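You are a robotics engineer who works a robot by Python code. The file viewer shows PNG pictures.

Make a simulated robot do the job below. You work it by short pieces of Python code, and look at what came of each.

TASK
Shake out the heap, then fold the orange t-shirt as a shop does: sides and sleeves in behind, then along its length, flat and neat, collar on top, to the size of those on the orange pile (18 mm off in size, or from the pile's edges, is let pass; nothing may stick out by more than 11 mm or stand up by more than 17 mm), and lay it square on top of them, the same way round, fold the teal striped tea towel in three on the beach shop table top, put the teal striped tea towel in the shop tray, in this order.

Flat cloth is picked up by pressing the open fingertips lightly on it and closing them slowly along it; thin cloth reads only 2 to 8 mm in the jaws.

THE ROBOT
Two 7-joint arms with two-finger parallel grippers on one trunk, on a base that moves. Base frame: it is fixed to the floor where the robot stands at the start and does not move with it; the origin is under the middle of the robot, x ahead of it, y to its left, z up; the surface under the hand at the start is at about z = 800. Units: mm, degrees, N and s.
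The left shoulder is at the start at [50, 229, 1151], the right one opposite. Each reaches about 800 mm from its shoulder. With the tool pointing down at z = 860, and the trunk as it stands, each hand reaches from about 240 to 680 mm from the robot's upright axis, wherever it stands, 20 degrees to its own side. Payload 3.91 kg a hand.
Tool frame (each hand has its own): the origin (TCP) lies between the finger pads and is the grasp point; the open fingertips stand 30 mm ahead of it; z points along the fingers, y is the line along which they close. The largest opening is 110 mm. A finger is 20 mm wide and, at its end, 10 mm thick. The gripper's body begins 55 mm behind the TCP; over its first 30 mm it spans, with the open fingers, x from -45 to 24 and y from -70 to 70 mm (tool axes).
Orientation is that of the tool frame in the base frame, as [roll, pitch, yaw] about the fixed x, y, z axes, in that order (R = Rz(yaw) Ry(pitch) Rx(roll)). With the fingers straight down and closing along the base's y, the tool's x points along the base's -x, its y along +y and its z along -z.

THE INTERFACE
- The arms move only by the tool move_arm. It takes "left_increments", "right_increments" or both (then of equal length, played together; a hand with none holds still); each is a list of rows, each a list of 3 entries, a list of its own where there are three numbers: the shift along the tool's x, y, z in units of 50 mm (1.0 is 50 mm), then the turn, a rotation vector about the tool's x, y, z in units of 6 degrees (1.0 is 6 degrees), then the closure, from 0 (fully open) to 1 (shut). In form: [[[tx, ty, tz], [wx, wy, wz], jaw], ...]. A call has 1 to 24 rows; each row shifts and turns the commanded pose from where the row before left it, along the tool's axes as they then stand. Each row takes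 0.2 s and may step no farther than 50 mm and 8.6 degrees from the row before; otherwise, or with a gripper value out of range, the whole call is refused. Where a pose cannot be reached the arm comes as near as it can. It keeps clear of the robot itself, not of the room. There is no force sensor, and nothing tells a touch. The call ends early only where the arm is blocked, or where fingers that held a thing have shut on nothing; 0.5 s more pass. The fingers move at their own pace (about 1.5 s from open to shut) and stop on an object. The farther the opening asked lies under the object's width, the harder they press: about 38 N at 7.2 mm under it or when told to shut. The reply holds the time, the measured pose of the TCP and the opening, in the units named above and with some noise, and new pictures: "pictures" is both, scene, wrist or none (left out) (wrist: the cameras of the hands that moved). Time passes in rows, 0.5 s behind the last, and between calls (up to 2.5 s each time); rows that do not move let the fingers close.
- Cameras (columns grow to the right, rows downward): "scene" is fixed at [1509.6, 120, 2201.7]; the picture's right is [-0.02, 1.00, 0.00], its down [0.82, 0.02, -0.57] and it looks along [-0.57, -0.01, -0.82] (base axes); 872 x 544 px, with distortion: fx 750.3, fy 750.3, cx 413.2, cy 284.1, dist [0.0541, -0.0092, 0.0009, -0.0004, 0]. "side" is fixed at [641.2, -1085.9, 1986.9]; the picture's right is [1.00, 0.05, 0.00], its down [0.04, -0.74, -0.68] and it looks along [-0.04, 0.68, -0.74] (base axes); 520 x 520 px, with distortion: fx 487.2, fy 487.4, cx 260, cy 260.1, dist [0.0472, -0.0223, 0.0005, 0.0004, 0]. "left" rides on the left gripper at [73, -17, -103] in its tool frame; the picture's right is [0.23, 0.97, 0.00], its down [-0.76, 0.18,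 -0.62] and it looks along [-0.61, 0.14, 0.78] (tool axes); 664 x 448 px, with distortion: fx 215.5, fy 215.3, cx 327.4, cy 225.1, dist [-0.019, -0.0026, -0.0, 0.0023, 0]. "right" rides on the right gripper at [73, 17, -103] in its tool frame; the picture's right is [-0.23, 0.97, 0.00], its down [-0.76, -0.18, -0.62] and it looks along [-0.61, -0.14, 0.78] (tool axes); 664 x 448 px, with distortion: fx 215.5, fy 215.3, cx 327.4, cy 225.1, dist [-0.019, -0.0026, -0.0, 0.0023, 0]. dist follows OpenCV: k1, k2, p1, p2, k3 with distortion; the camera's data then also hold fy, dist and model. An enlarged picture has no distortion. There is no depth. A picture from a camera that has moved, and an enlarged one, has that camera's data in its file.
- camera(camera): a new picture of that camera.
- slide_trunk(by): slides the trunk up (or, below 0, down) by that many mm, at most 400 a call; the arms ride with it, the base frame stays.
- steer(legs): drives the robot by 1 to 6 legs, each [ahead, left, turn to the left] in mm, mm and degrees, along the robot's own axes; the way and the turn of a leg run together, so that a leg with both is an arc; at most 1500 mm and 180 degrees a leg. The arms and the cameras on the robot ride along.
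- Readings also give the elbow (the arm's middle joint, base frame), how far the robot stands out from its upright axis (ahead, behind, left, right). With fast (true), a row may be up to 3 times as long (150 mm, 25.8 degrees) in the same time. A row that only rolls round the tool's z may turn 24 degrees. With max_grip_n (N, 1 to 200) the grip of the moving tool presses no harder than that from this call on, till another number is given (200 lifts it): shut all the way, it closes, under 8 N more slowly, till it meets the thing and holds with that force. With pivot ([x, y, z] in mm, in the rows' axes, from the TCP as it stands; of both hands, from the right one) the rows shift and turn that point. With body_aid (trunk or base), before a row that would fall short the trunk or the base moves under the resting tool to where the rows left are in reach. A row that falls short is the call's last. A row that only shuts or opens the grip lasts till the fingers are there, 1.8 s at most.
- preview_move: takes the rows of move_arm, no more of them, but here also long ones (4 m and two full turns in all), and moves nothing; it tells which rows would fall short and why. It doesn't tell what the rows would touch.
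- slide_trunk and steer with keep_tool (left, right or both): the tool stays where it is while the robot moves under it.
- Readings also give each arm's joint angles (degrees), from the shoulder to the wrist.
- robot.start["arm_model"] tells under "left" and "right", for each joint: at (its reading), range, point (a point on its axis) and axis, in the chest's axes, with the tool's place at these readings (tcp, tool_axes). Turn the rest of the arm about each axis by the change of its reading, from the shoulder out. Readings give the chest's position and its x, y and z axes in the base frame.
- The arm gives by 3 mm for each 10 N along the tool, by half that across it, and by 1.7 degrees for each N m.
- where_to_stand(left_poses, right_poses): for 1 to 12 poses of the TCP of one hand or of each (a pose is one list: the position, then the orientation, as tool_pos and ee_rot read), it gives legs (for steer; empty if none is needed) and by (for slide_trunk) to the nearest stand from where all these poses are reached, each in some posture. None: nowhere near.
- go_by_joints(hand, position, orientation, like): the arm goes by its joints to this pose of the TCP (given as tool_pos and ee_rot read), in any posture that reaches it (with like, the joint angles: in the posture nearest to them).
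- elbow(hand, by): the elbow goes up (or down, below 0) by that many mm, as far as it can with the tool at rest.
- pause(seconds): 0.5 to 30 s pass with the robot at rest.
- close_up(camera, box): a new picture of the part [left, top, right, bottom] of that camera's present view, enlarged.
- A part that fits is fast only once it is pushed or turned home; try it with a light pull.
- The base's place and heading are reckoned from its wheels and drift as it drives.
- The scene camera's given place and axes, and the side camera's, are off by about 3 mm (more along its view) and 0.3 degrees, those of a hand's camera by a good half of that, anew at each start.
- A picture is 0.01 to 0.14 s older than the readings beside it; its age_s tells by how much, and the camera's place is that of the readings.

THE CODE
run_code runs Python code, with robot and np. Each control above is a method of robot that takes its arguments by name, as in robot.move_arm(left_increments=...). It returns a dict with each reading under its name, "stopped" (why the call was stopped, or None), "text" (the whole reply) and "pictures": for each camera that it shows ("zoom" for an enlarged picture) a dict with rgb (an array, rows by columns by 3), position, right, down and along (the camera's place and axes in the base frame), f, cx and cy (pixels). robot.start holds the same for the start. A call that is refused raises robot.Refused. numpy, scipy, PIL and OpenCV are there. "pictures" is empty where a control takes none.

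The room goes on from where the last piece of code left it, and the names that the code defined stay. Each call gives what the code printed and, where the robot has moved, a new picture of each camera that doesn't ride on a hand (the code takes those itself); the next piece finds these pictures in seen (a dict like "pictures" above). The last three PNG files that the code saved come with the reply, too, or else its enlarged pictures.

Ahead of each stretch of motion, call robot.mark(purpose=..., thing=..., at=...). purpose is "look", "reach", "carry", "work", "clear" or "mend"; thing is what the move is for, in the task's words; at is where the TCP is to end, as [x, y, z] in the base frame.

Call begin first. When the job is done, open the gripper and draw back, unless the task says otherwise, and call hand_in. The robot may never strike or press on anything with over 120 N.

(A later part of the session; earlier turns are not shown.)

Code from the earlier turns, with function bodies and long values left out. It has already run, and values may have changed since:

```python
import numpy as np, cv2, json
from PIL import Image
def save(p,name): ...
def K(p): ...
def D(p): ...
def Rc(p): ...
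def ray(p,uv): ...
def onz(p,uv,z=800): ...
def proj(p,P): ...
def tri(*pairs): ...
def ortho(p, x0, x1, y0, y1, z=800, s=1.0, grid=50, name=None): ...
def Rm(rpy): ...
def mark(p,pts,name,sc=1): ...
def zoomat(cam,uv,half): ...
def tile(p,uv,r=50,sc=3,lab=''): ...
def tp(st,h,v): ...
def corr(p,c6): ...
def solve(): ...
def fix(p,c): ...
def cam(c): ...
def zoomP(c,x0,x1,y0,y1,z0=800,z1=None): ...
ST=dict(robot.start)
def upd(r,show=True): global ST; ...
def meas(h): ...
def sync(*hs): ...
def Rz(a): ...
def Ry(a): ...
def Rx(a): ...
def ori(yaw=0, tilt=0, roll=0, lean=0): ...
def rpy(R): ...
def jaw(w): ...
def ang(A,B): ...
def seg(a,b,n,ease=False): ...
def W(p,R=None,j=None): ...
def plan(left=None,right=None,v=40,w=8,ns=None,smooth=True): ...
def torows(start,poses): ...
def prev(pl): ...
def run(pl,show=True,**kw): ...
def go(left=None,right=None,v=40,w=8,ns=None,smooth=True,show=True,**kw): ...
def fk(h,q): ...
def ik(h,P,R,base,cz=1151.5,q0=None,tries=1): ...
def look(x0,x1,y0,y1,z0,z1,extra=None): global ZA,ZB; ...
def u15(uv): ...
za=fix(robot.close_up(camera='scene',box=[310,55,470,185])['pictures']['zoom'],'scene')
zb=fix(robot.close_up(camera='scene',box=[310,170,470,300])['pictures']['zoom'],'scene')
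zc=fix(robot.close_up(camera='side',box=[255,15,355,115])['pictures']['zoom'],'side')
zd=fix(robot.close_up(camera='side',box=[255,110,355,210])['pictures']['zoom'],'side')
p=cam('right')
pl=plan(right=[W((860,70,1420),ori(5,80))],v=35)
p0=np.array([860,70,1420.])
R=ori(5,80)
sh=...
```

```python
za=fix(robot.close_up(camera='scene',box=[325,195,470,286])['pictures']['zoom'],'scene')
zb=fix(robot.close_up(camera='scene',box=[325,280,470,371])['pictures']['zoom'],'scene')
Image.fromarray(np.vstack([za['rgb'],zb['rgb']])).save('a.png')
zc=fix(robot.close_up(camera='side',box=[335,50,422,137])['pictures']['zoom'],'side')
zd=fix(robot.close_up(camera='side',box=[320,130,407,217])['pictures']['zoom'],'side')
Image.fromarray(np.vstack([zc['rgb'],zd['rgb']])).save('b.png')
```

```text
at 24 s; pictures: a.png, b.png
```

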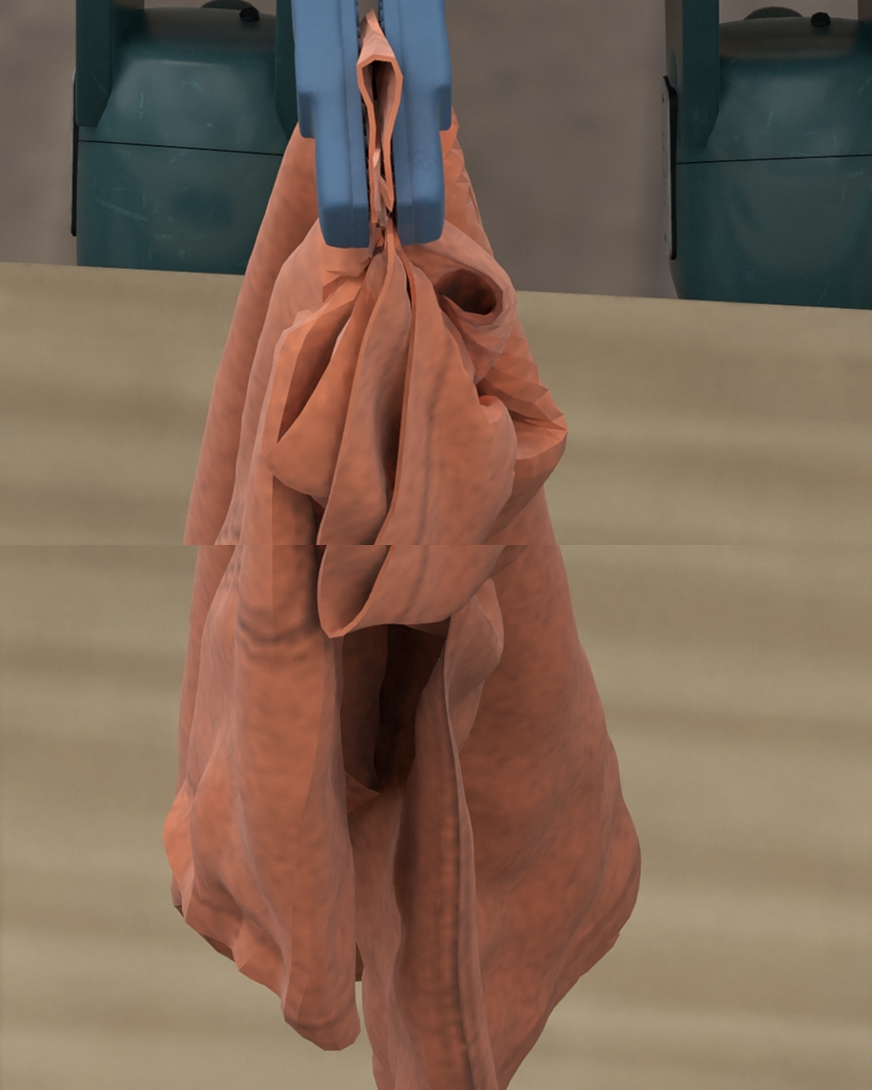

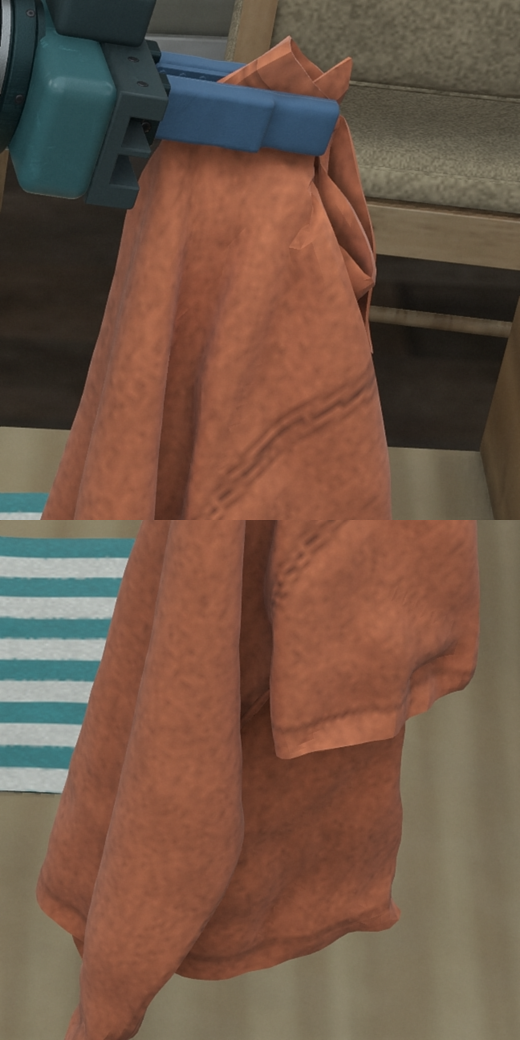

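```python
robot.mark(purpose='work',thing='orange t-shirt',at=[580,60,855])
pl=plan(right=[W((945,70,1310),ori(10,80)),W((830,70,1130),ori(8,68)),W((690,65,950),ori(5,48)),W((580,60,858),ori(5,30))],v=42)
prev(pl);run(pl)
look(480,1050,-180,320,800,870)
```

```text
20 rows: every row is in reach
t 28.7 stopped: None base [217.3, 86.1, 0.5] chest z 1151.7
  left [542.7, 348.5, 1073.2] [-180.0, 0.2, -179.5] w 110.2 q [-21, 122, 36, 129, 120, -79, 52] elb [345, 571, 1308]
  right [581.4, 59.9, 857.8] [179.9, 30.3, -175.2] w 4.8 q [71, 22, -101, 125, -144, 92, -79] elb [548, -241, 1052]
  err {'right': ([1.4, -0.1, -0.2], np.float64(0.3))}
at 29 s; pictures: scene, side, a.png, b.png
```

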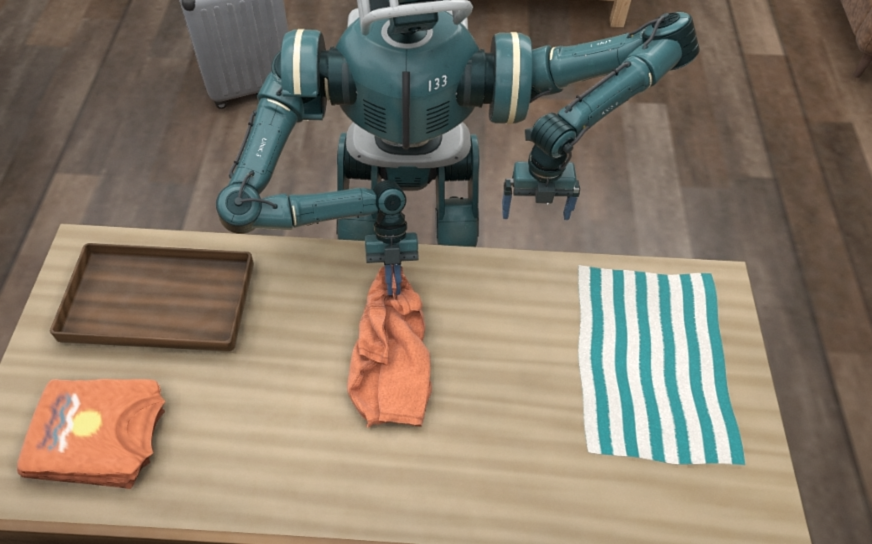

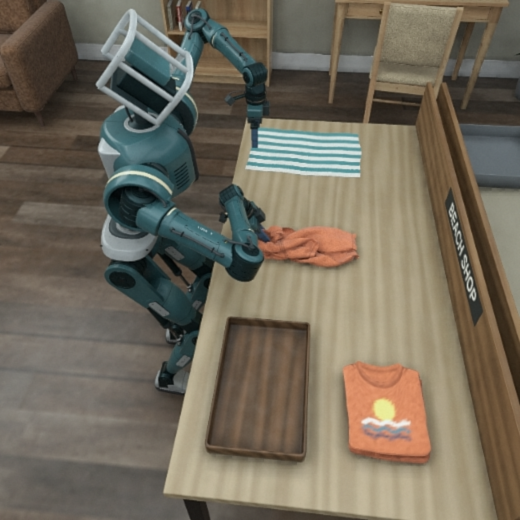

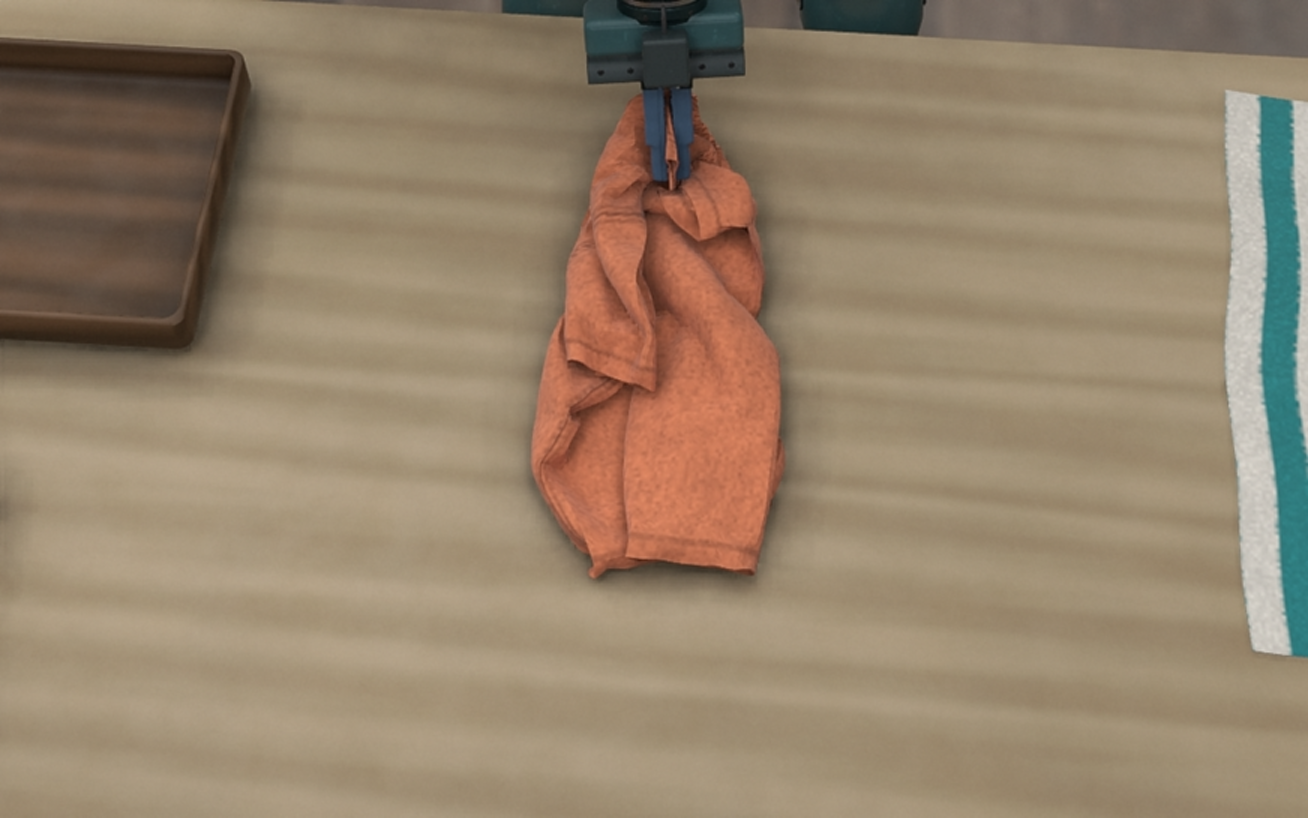

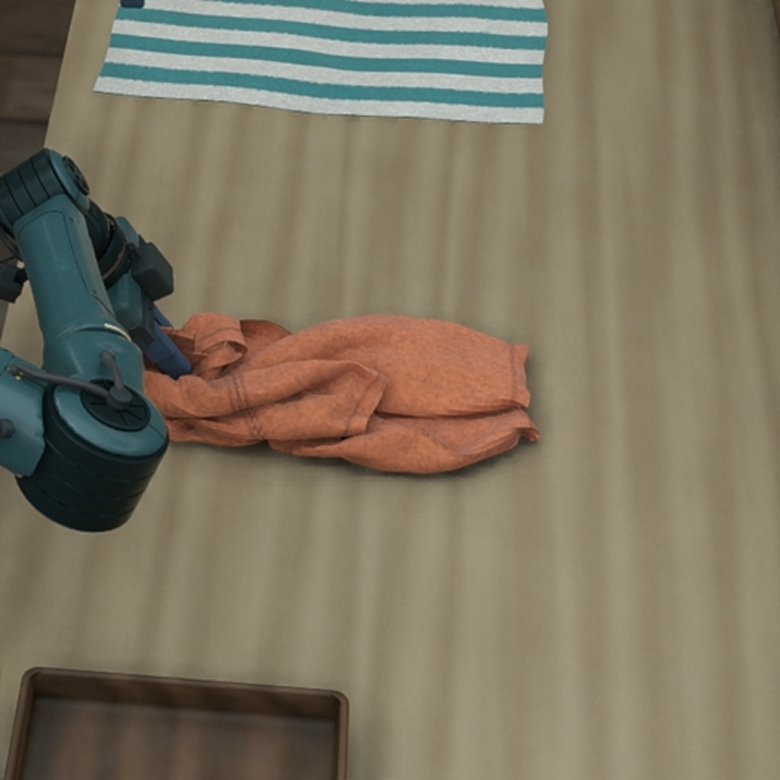

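```python
robot.mark(purpose='clear',thing='orange t-shirt',at=[600,-60,980])
go(right=[W(None,None,jaw(45))],ns=[1],show=False)
go(right=[W((570,55,925),ori(5,25),jaw(60)),W((600,-60,985),ori(20,10),jaw(70))],v=35)
look(480,760,-80,200,800,870)
p=cam('right');Image.fromarray(cv2.resize(p['rgb'],None,fx=2,fy=2,interpolation=cv2.INTER_CUBIC)).save('c.png');PR=p
```

```text
t 32.1 stopped: None base [217.2, 86.1, 0.5] chest z 1150.4
  left [542.7, 348.5, 1073.1] [-179.9, 0.2, -179.5] w 110.2 q [-21, 122, 36, 129, 120, -80, 52] elb [345, 571, 1307]
  right [601.0, -59.8, 986.0] [179.7, 10.5, -159.9] w 70.0 q [84, 48, -79, 127, -98, 92, -122] elb [492, -360, 1131]
  err {'right': ([1.0, 0.2, 1.0], np.float64(0.6))}
at 32 s; pictures: scene, side, a.png, b.png, c.png
```

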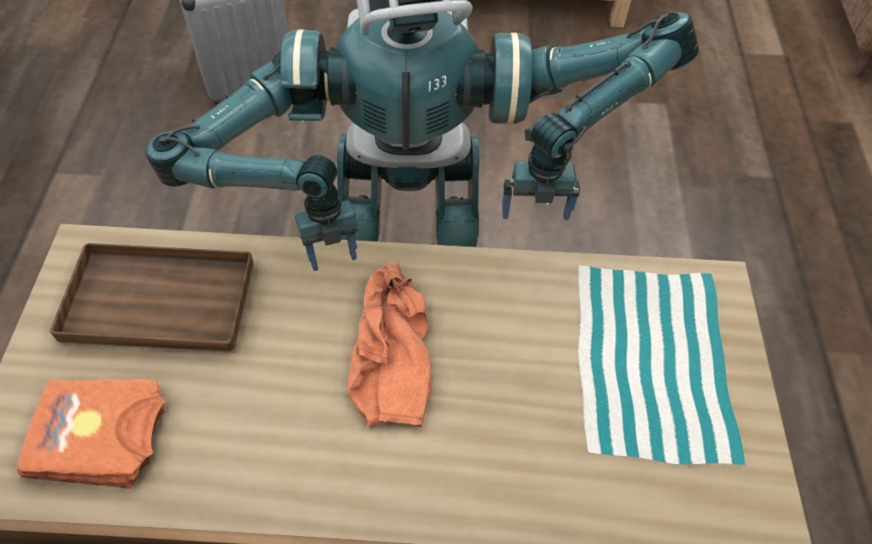

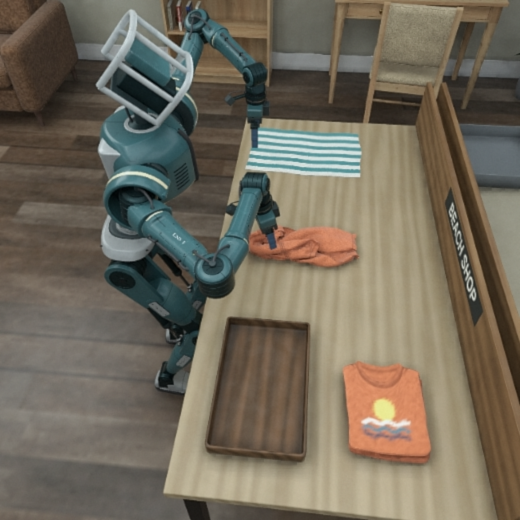

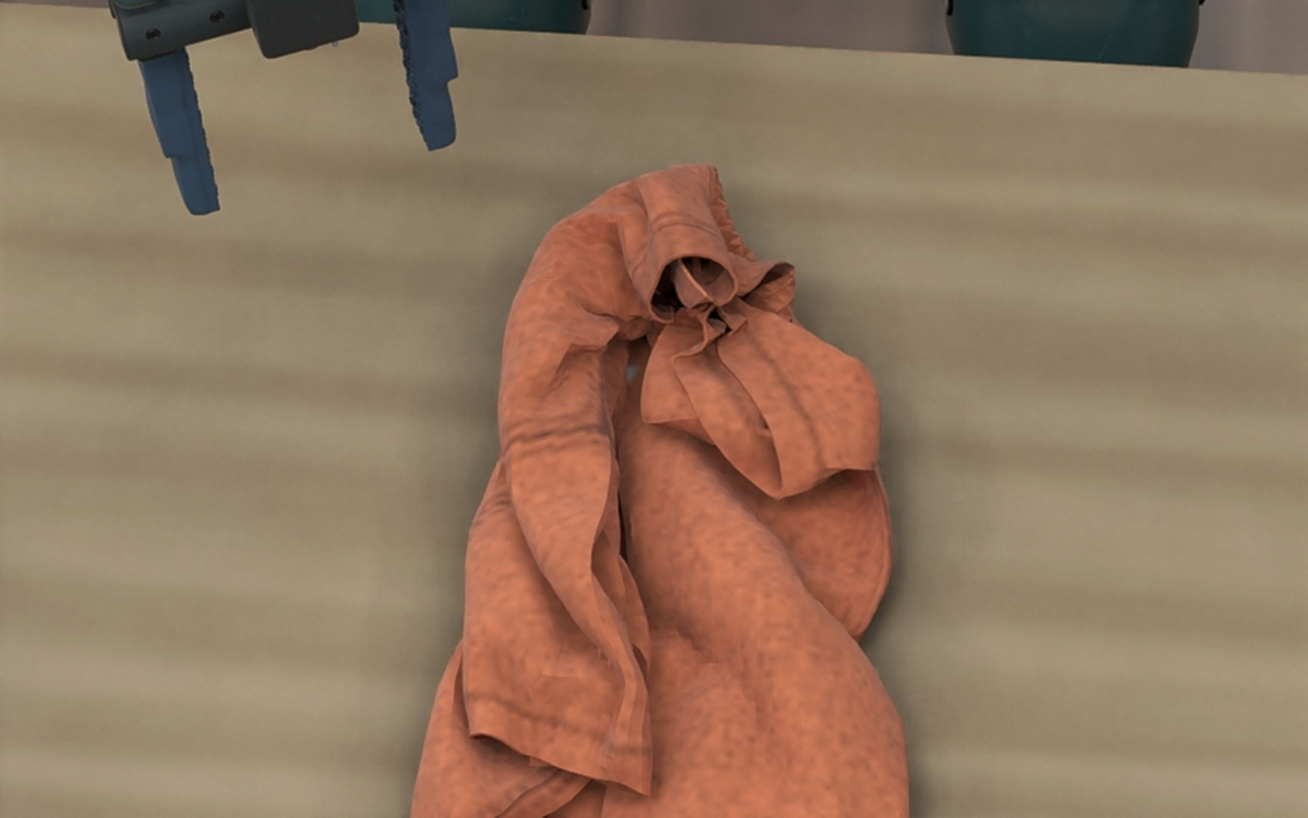

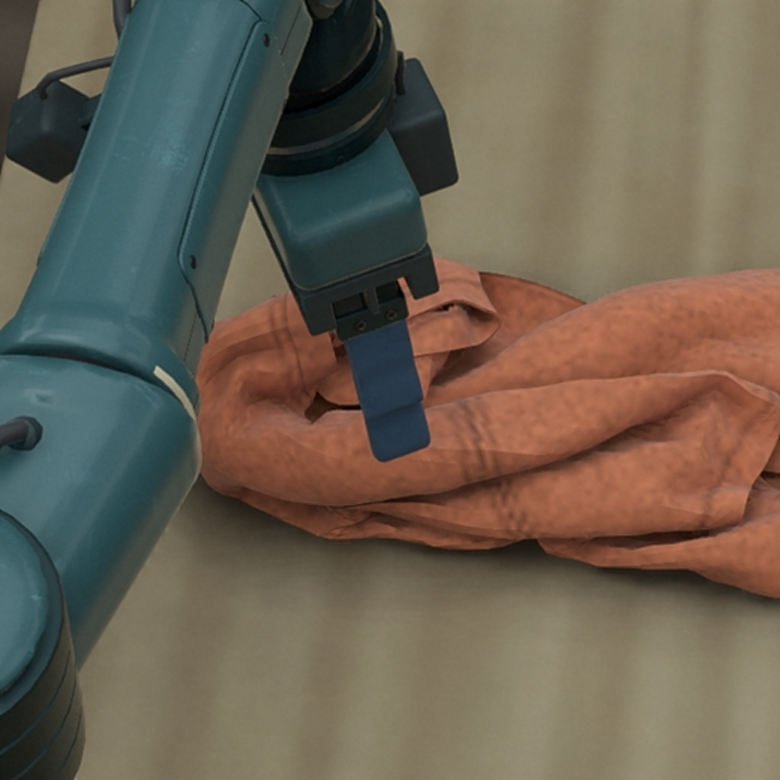

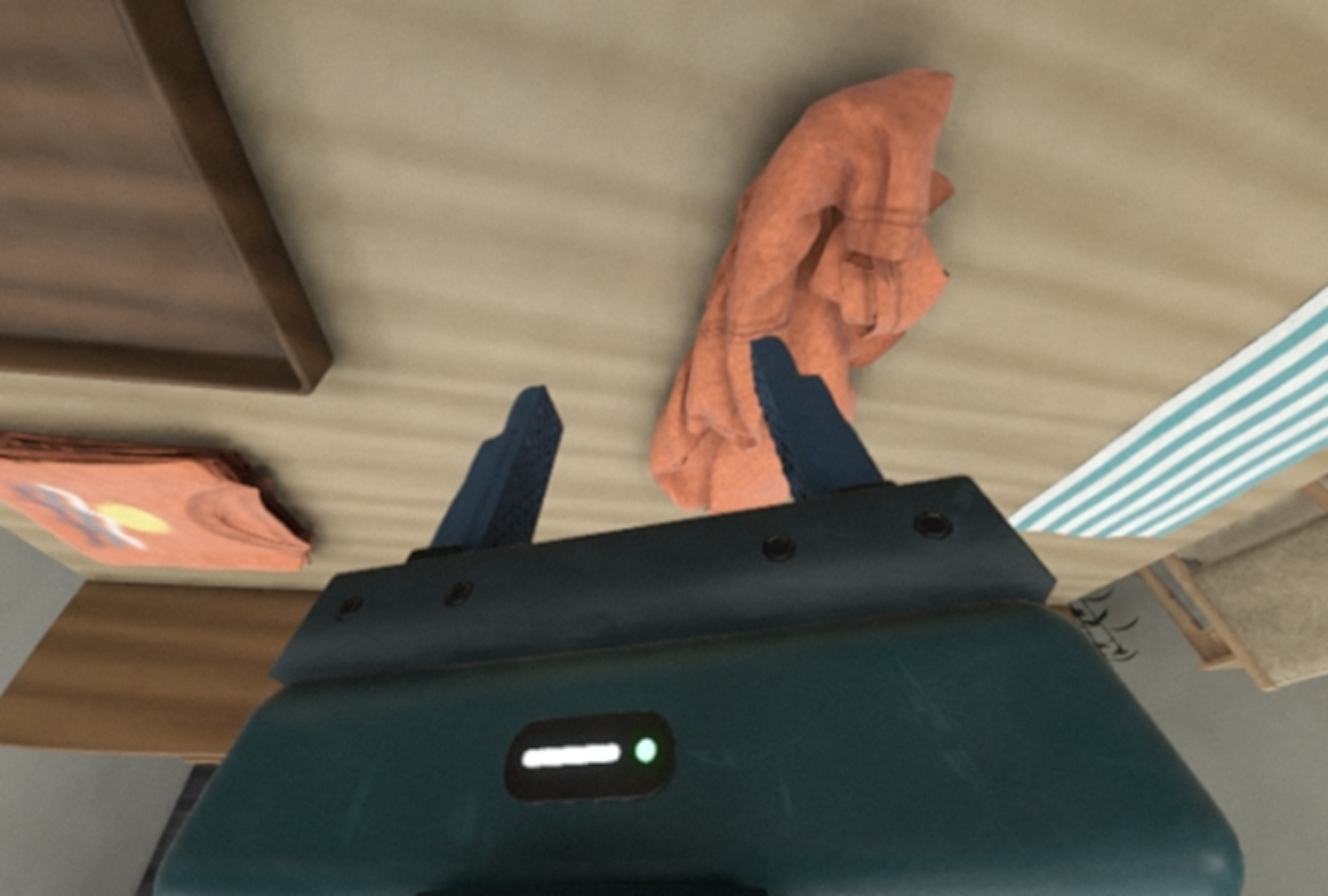

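```python
b=ST['robot x, y, heading']
print(ik('left',(610,130,965),ori(-20),b,q0=[80,20,-95,100,82,-80,60]))
print(tri((ZA,u15((780,497))),(PR,(np.array((873,335))+.5)/2-.5)),tri((ZA,u15((560,432))),(ZB,u15((475,440)))),tri((ZA,u15((472,736))),(ZB,u15((735,525)))))
robot.mark(purpose='reach',thing='orange t-shirt',at=[610,130,965])
q=ik('left',(610,140,965),ori(-20),b,q0=[80,20,-95,100,82,-80,60])[1]
r=upd(robot.go_by_joints(hand='left',position=[610,140,965],orientation=rpy(ori(-20)),like=q));sync('left')
look(500,700,0,160,800,870)
PL=cam('left');uv=proj(PL,[[590,95,830]])[0];print(uv)
PLz=zoomat('left',uv,110);Image.fromarray(cv2.resize(PLz['rgb'],None,fx=2,fy=2,interpolation=cv2.INTER_CUBIC)).save('c.png')
```

```text
(0.0, [99, 23, -100, 108, 97, -82, 63], [553.0, 422.0, 1196.0])
(array([655.8, 100.6, 831. ]), [2.0, 2.0]) (array([646. ,  20.3, 846.9]), [3.6, 3.6]) (array([751.6,  -3.2, 825.7]), [0.1, 0.1])
t 36.6 stopped: None base [217.2, 86.1, 0.5] chest z 1149.2
  left [610.2, 140.2, 964.9] [-179.8, -0.1, 160.0] w 110.2 q [98, 26, -98, 110, 95, -84, 63] elb [552, 434, 1185]
  right [601.1, -59.5, 985.7] [179.9, 10.5, -160.0] w 70.0 q [84, 48, -79, 127, -98, 92, -122] elb [493, -360, 1131]
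[282.44402463 129.76401391]
at 37 s; pictures: scene, side, a.png, b.png, c.png
```

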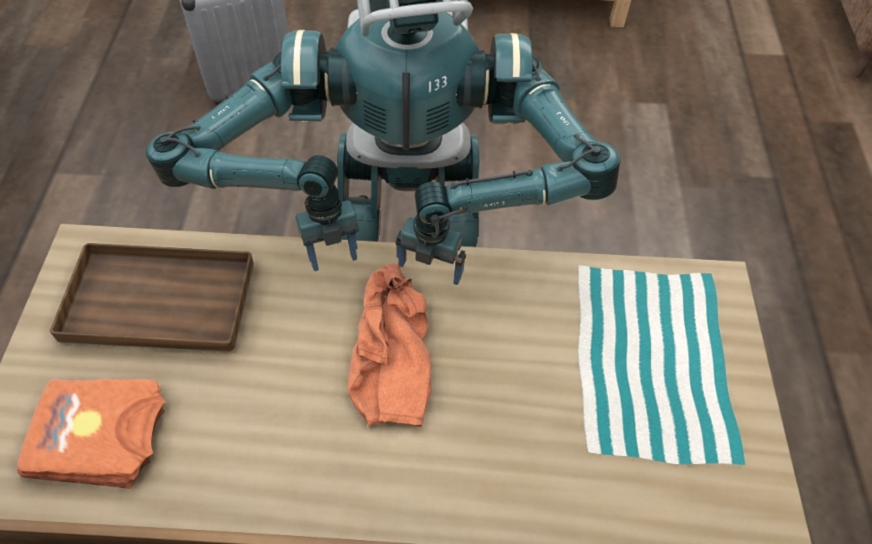

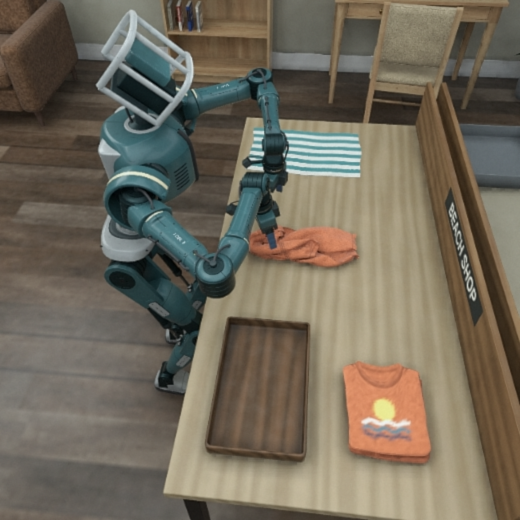

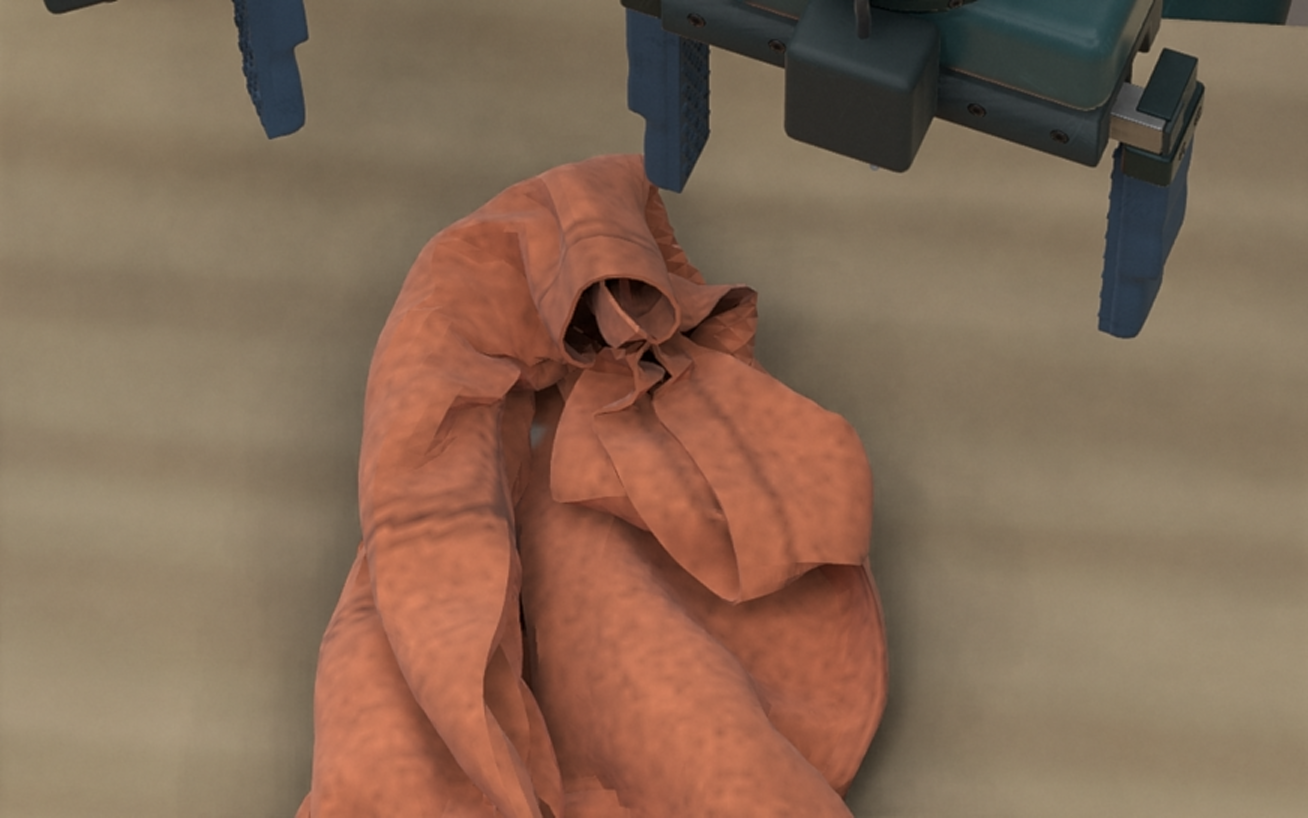

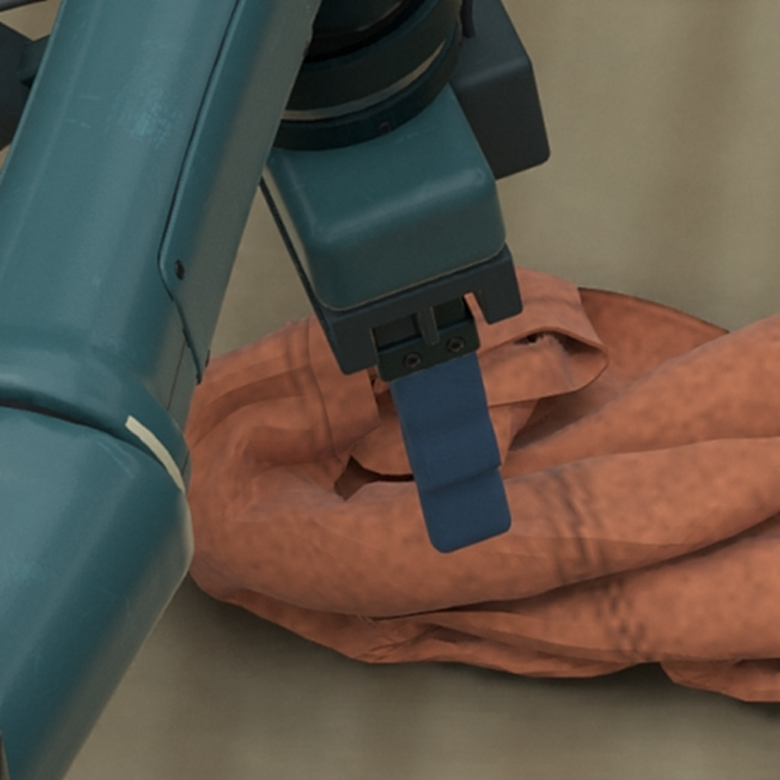

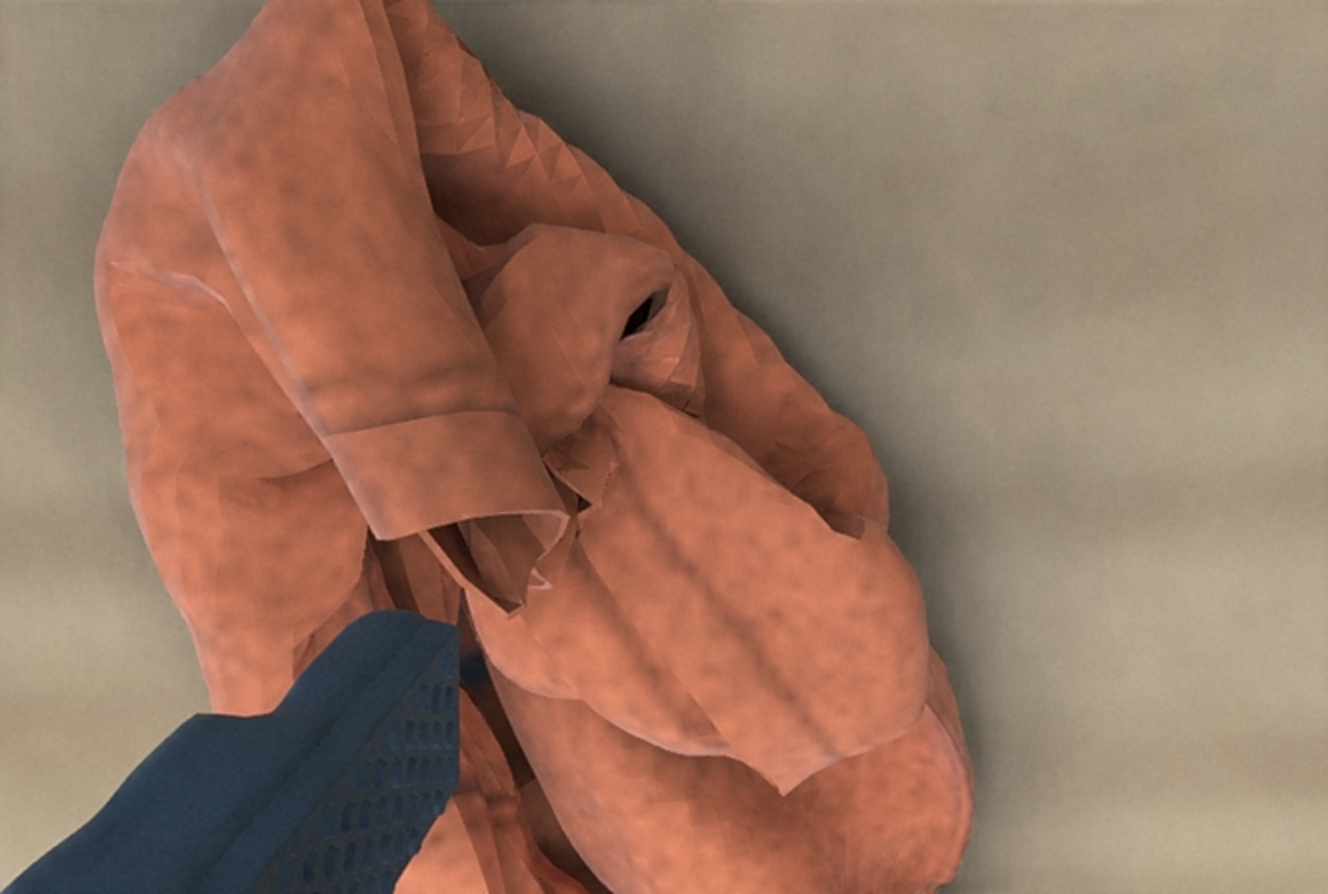

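```python
def u2(uv):return (np.array(uv,float)+.5)/2-.5
print('cuff corner',tri((ZA,u15((740,602))),(PLz,u2((783,796)))))
print('stitch low',tri((ZA,u15((792,565))),(PLz,u2((838,757)))))
print('stitch top',tri((ZA,u15((690,378))),(PLz,u2((625,510)))))
print('fold far',tri((ZA,u15((865,563))),(PLz,u2((922,710)))))
print('fold near',tri((ZA,u15((838,413))),(PLz,u2((855,537)))))
print('collar tip',tri((ZA,u15((645,345))),(PLz,u2((515,612)))))
print('ridge',tri((ZA,u15((502,510))),(ZB,u15((545,473)))),tri((ZA,u15((440,518))),(ZB,u15((565,500)))),tri((ZA,u15((370,530))),(ZB,u15((600,562)))))
print('lower layer',tri((ZA,u15((553,500))),(PLz,u2((520,680)))))
ortho(ZA,520,720,-40,160,z=840,s=4.5,grid=10,name='a.png')
uv=proj(cam('right'),[[640,20,840]])[0];PRz=zoomat('right',uv,80);Image.fromarray(cv2.resize(PRz['rgb'],None,fx=2,fy=2,interpolation=cv2.INTER_CUBIC)).save('c.png')
```

```text
cuff corner (array([657.2, 100.1, 830.4]), [0.4, 0.4])
stitch low (array([647.9, 113.6, 834.1]), [0.5, 0.5])
stitch top (array([593.9,  85.5, 840.1]), [0.5, 0.5])
fold far (array([642.7, 132.1, 827.7]), [0.1, 0.1])
fold near (array([603.5, 124.8, 839.3]), [0.4, 0.4])
collar tip (array([600.9,  72.5, 866.7]), [1.3, 1.3])
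ridge (array([640.2,  37.5, 846.1]), [0.0, 0.0]) (array([646.2,  21.9, 851.2]), [0.1, 0.1]) (array([653.7,   2.4, 850.7]), [3.5, 3.5])
lower layer (array([626.2,  51.2, 828.5]), [1.6, 1.6])
at 37 s; pictures: a.png, c.png
```

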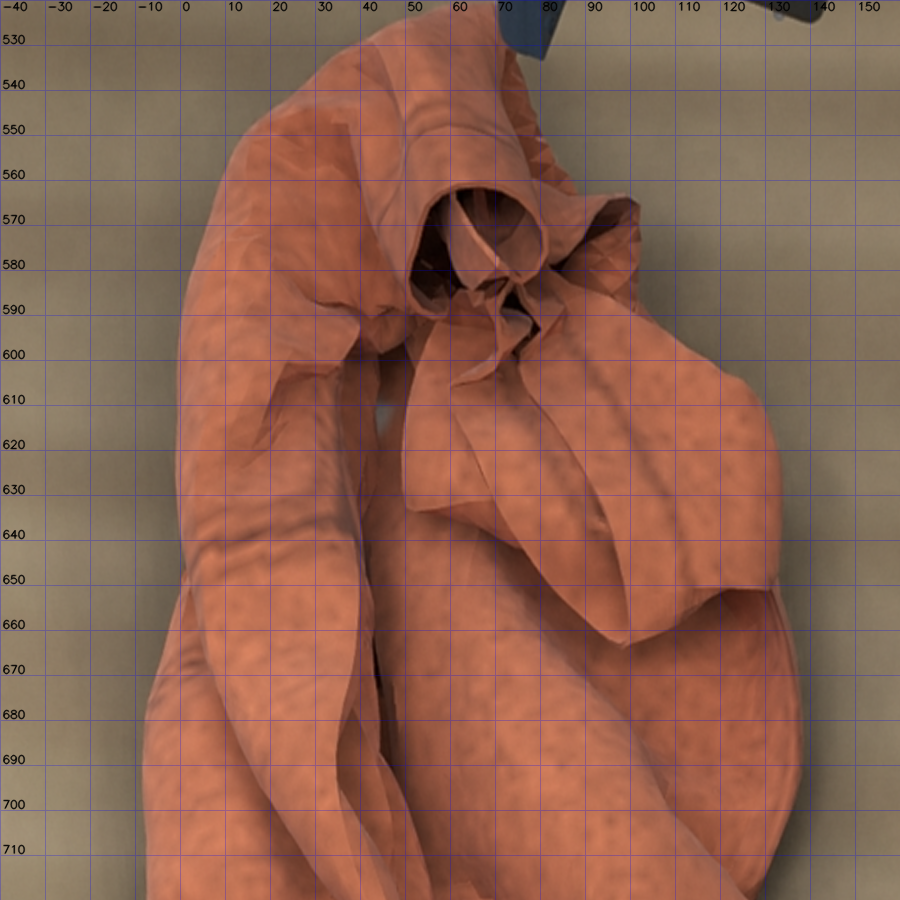

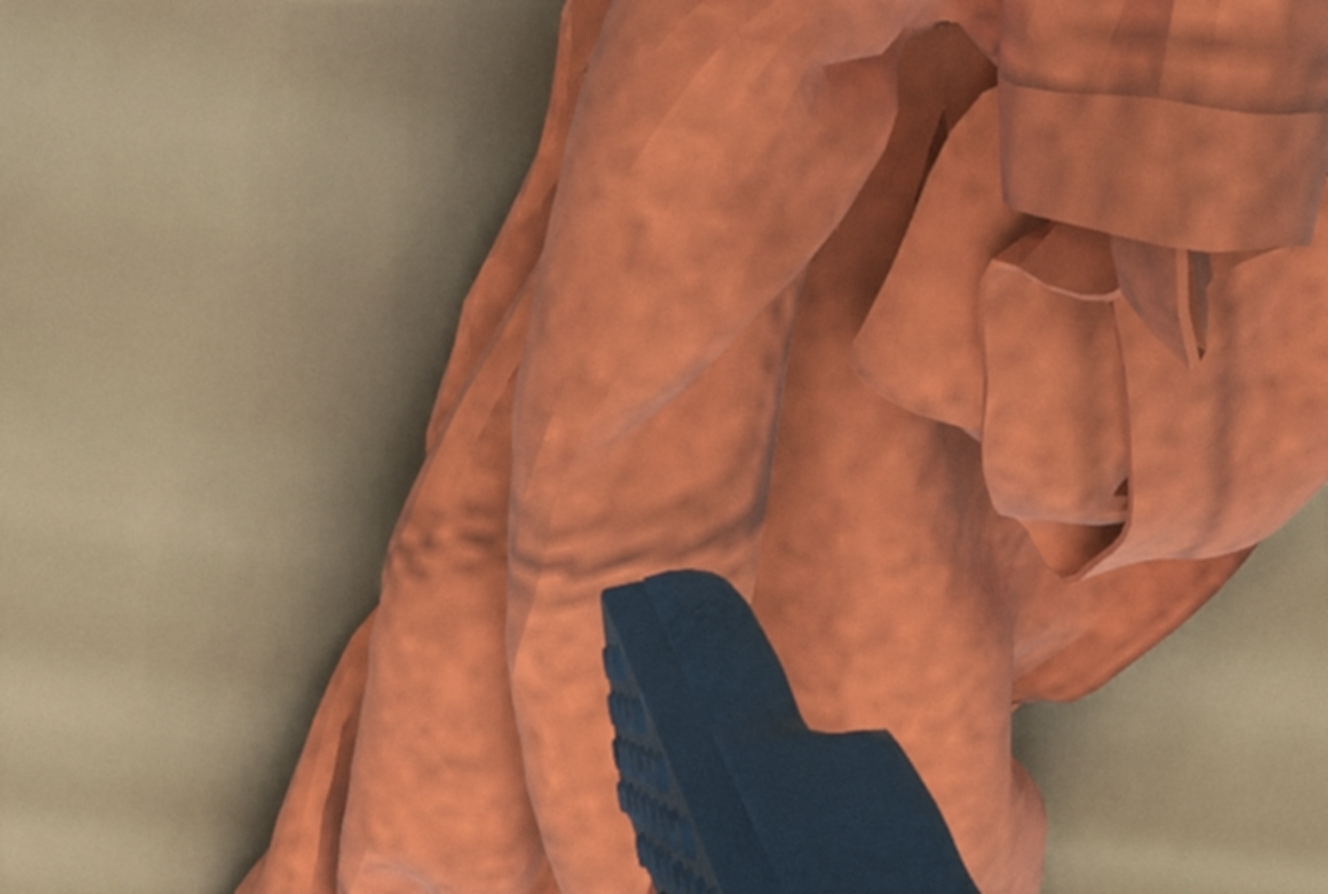

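```python
robot.mark(purpose='reach',thing='orange t-shirt',at=[630,111,853])
go(left=[W((630,112,900),ori(10),jaw(54)),W((630,111,853))],v=[20,16],show=False)
go(left=[W(None,None,1)],ns=[1],max_grip_n=20)
robot.mark(purpose='work',thing='orange t-shirt',at=[630,200,890])
go(left=[W((634,135,885)),W((630,205,890),ori(0))],v=22)
look(500,760,-30,250,800,870)
```

```text
t 40.9 stopped: None base [217.3, 86.1, 0.5] chest z 1151.5
  left [630.4, 111.2, 853.6] [179.9, 0.0, -170.2] w 5.4 q [86, 18, -105, 98, 84, -75, 91] elb [567, 393, 1126]
  right [601.0, -59.4, 985.5] [179.9, 10.5, -160.0] w 70.0 q [84, 48, -79, 127, -98, 92, -122] elb [492, -360, 1132]
  err {'left': ([0.4, 0.2, 0.6], np.float64(0.2))}
t 42.6 stopped: None base [217.2, 86.1, 0.5] chest z 1149.9
  left [629.9, 204.8, 890.4] [179.8, 0.3, 179.8] w 5.8 q [92, 35, -105, 110, 86, -76, 74] elb [531, 479, 1153]
  right [601.1, -59.6, 985.5] [179.9, 10.5, -160.0] w 70.0 q [84, 48, -79, 127, -98, 92, -122] elb [492, -360, 1131]
  err {'left': ([-0.1, -0.2, 0.4], np.float64(0.4))}
at 43 s; pictures: scene, side, a.png, b.png
```

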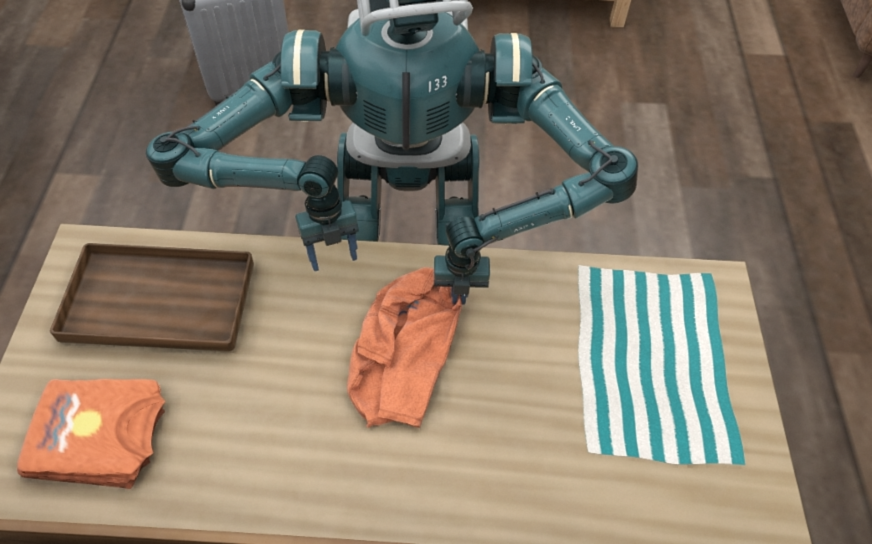

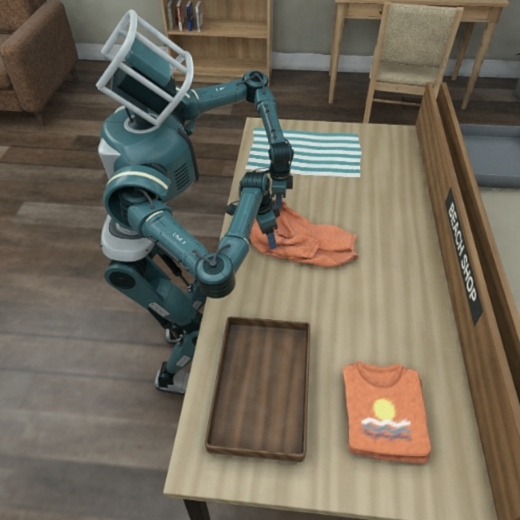

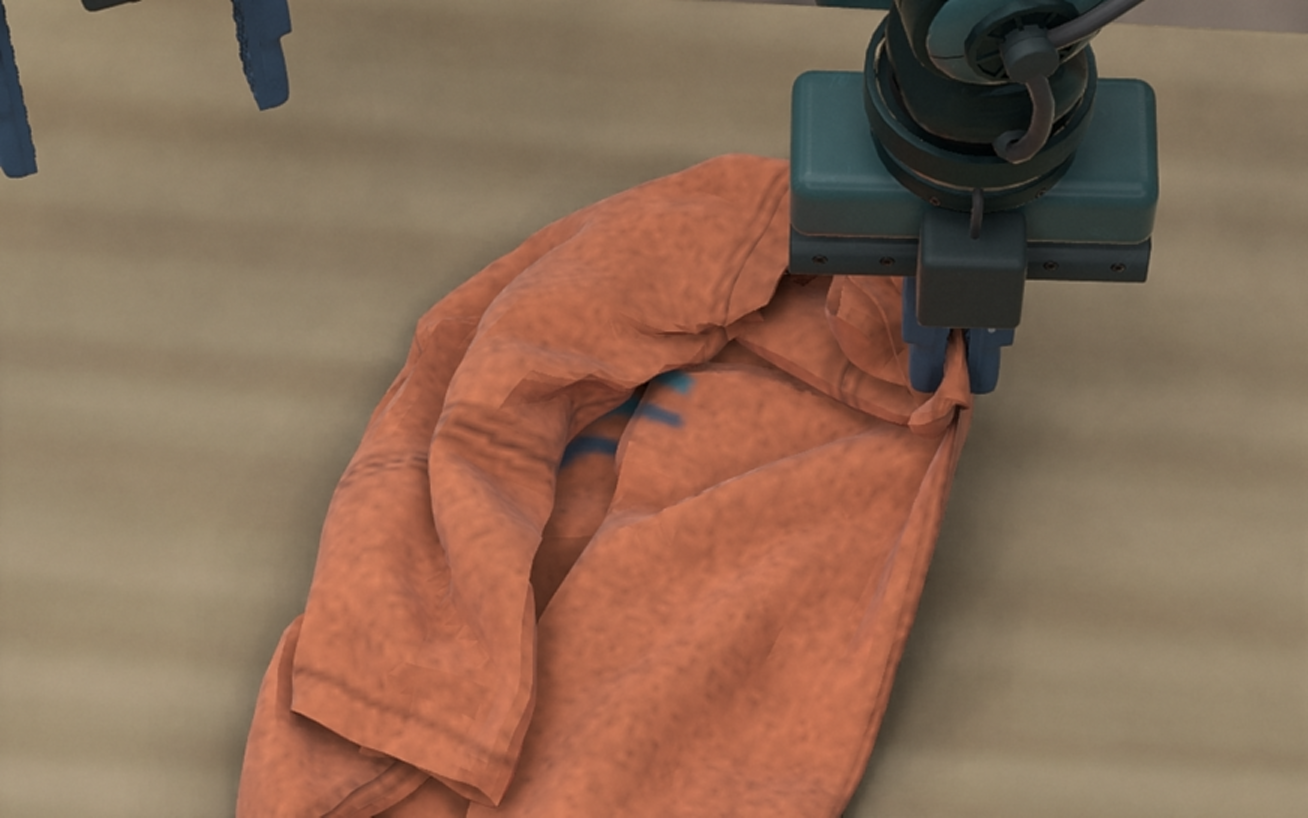

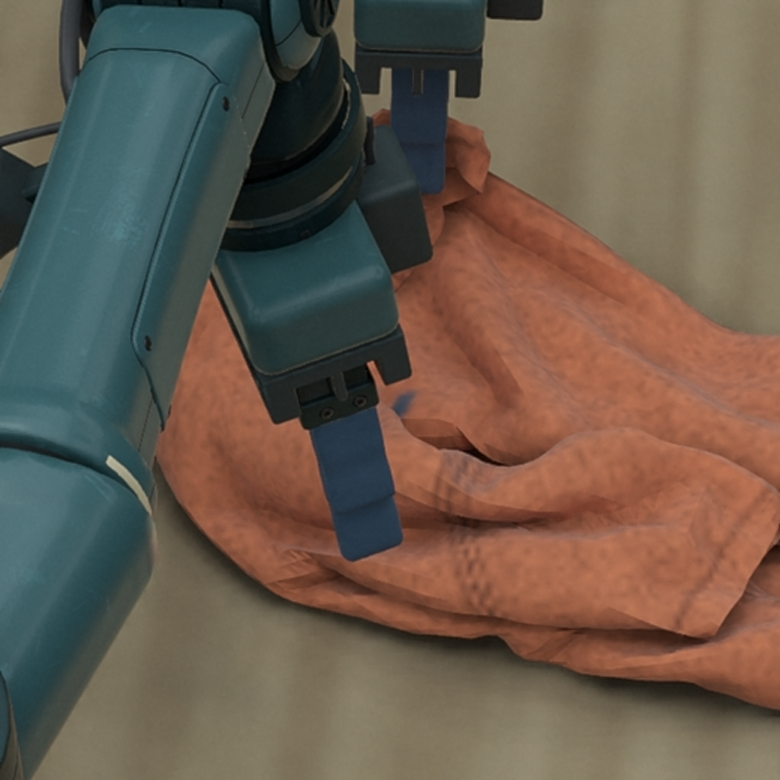

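```python
print('ridge',tri((ZA,u15((555,468))),(ZB,u15((472,460)))),tri((ZA,u15((445,428))),(ZB,u15((440,505)))),tri((ZA,u15((420,463))),(ZB,u15((467,535)))),tri((ZA,u15((340,478))),(ZB,u15((485,610)))))
ortho(ZA,520,760,-40,240,z=845,s=3.6,grid=10,name='a.png')
p=cam('left');Image.fromarray(cv2.resize(p['rgb'],None,fx=2,fy=2,interpolation=cv2.INTER_CUBIC)).save('b.png')
uv=proj(cam('right'),[[610,110,850]])[0];PRz=zoomat('right',uv,100);Image.fromarray(cv2.resize(PRz['rgb'],None,fx=2,fy=2,interpolation=cv2.INTER_CUBIC)).save('c.png')
```

```text
ridge (array([655.4,  73.5, 831.3]), [0.6, 0.6]) (array([645.3,  38. , 841.3]), [1.0, 1.0]) (array([655.3,  29.8, 834.8]), [0.7, 0.7]) (array([660.4,   2. , 827.7]), [2.4, 2.4])
at 46 s; pictures: a.png, b.png, c.png
```

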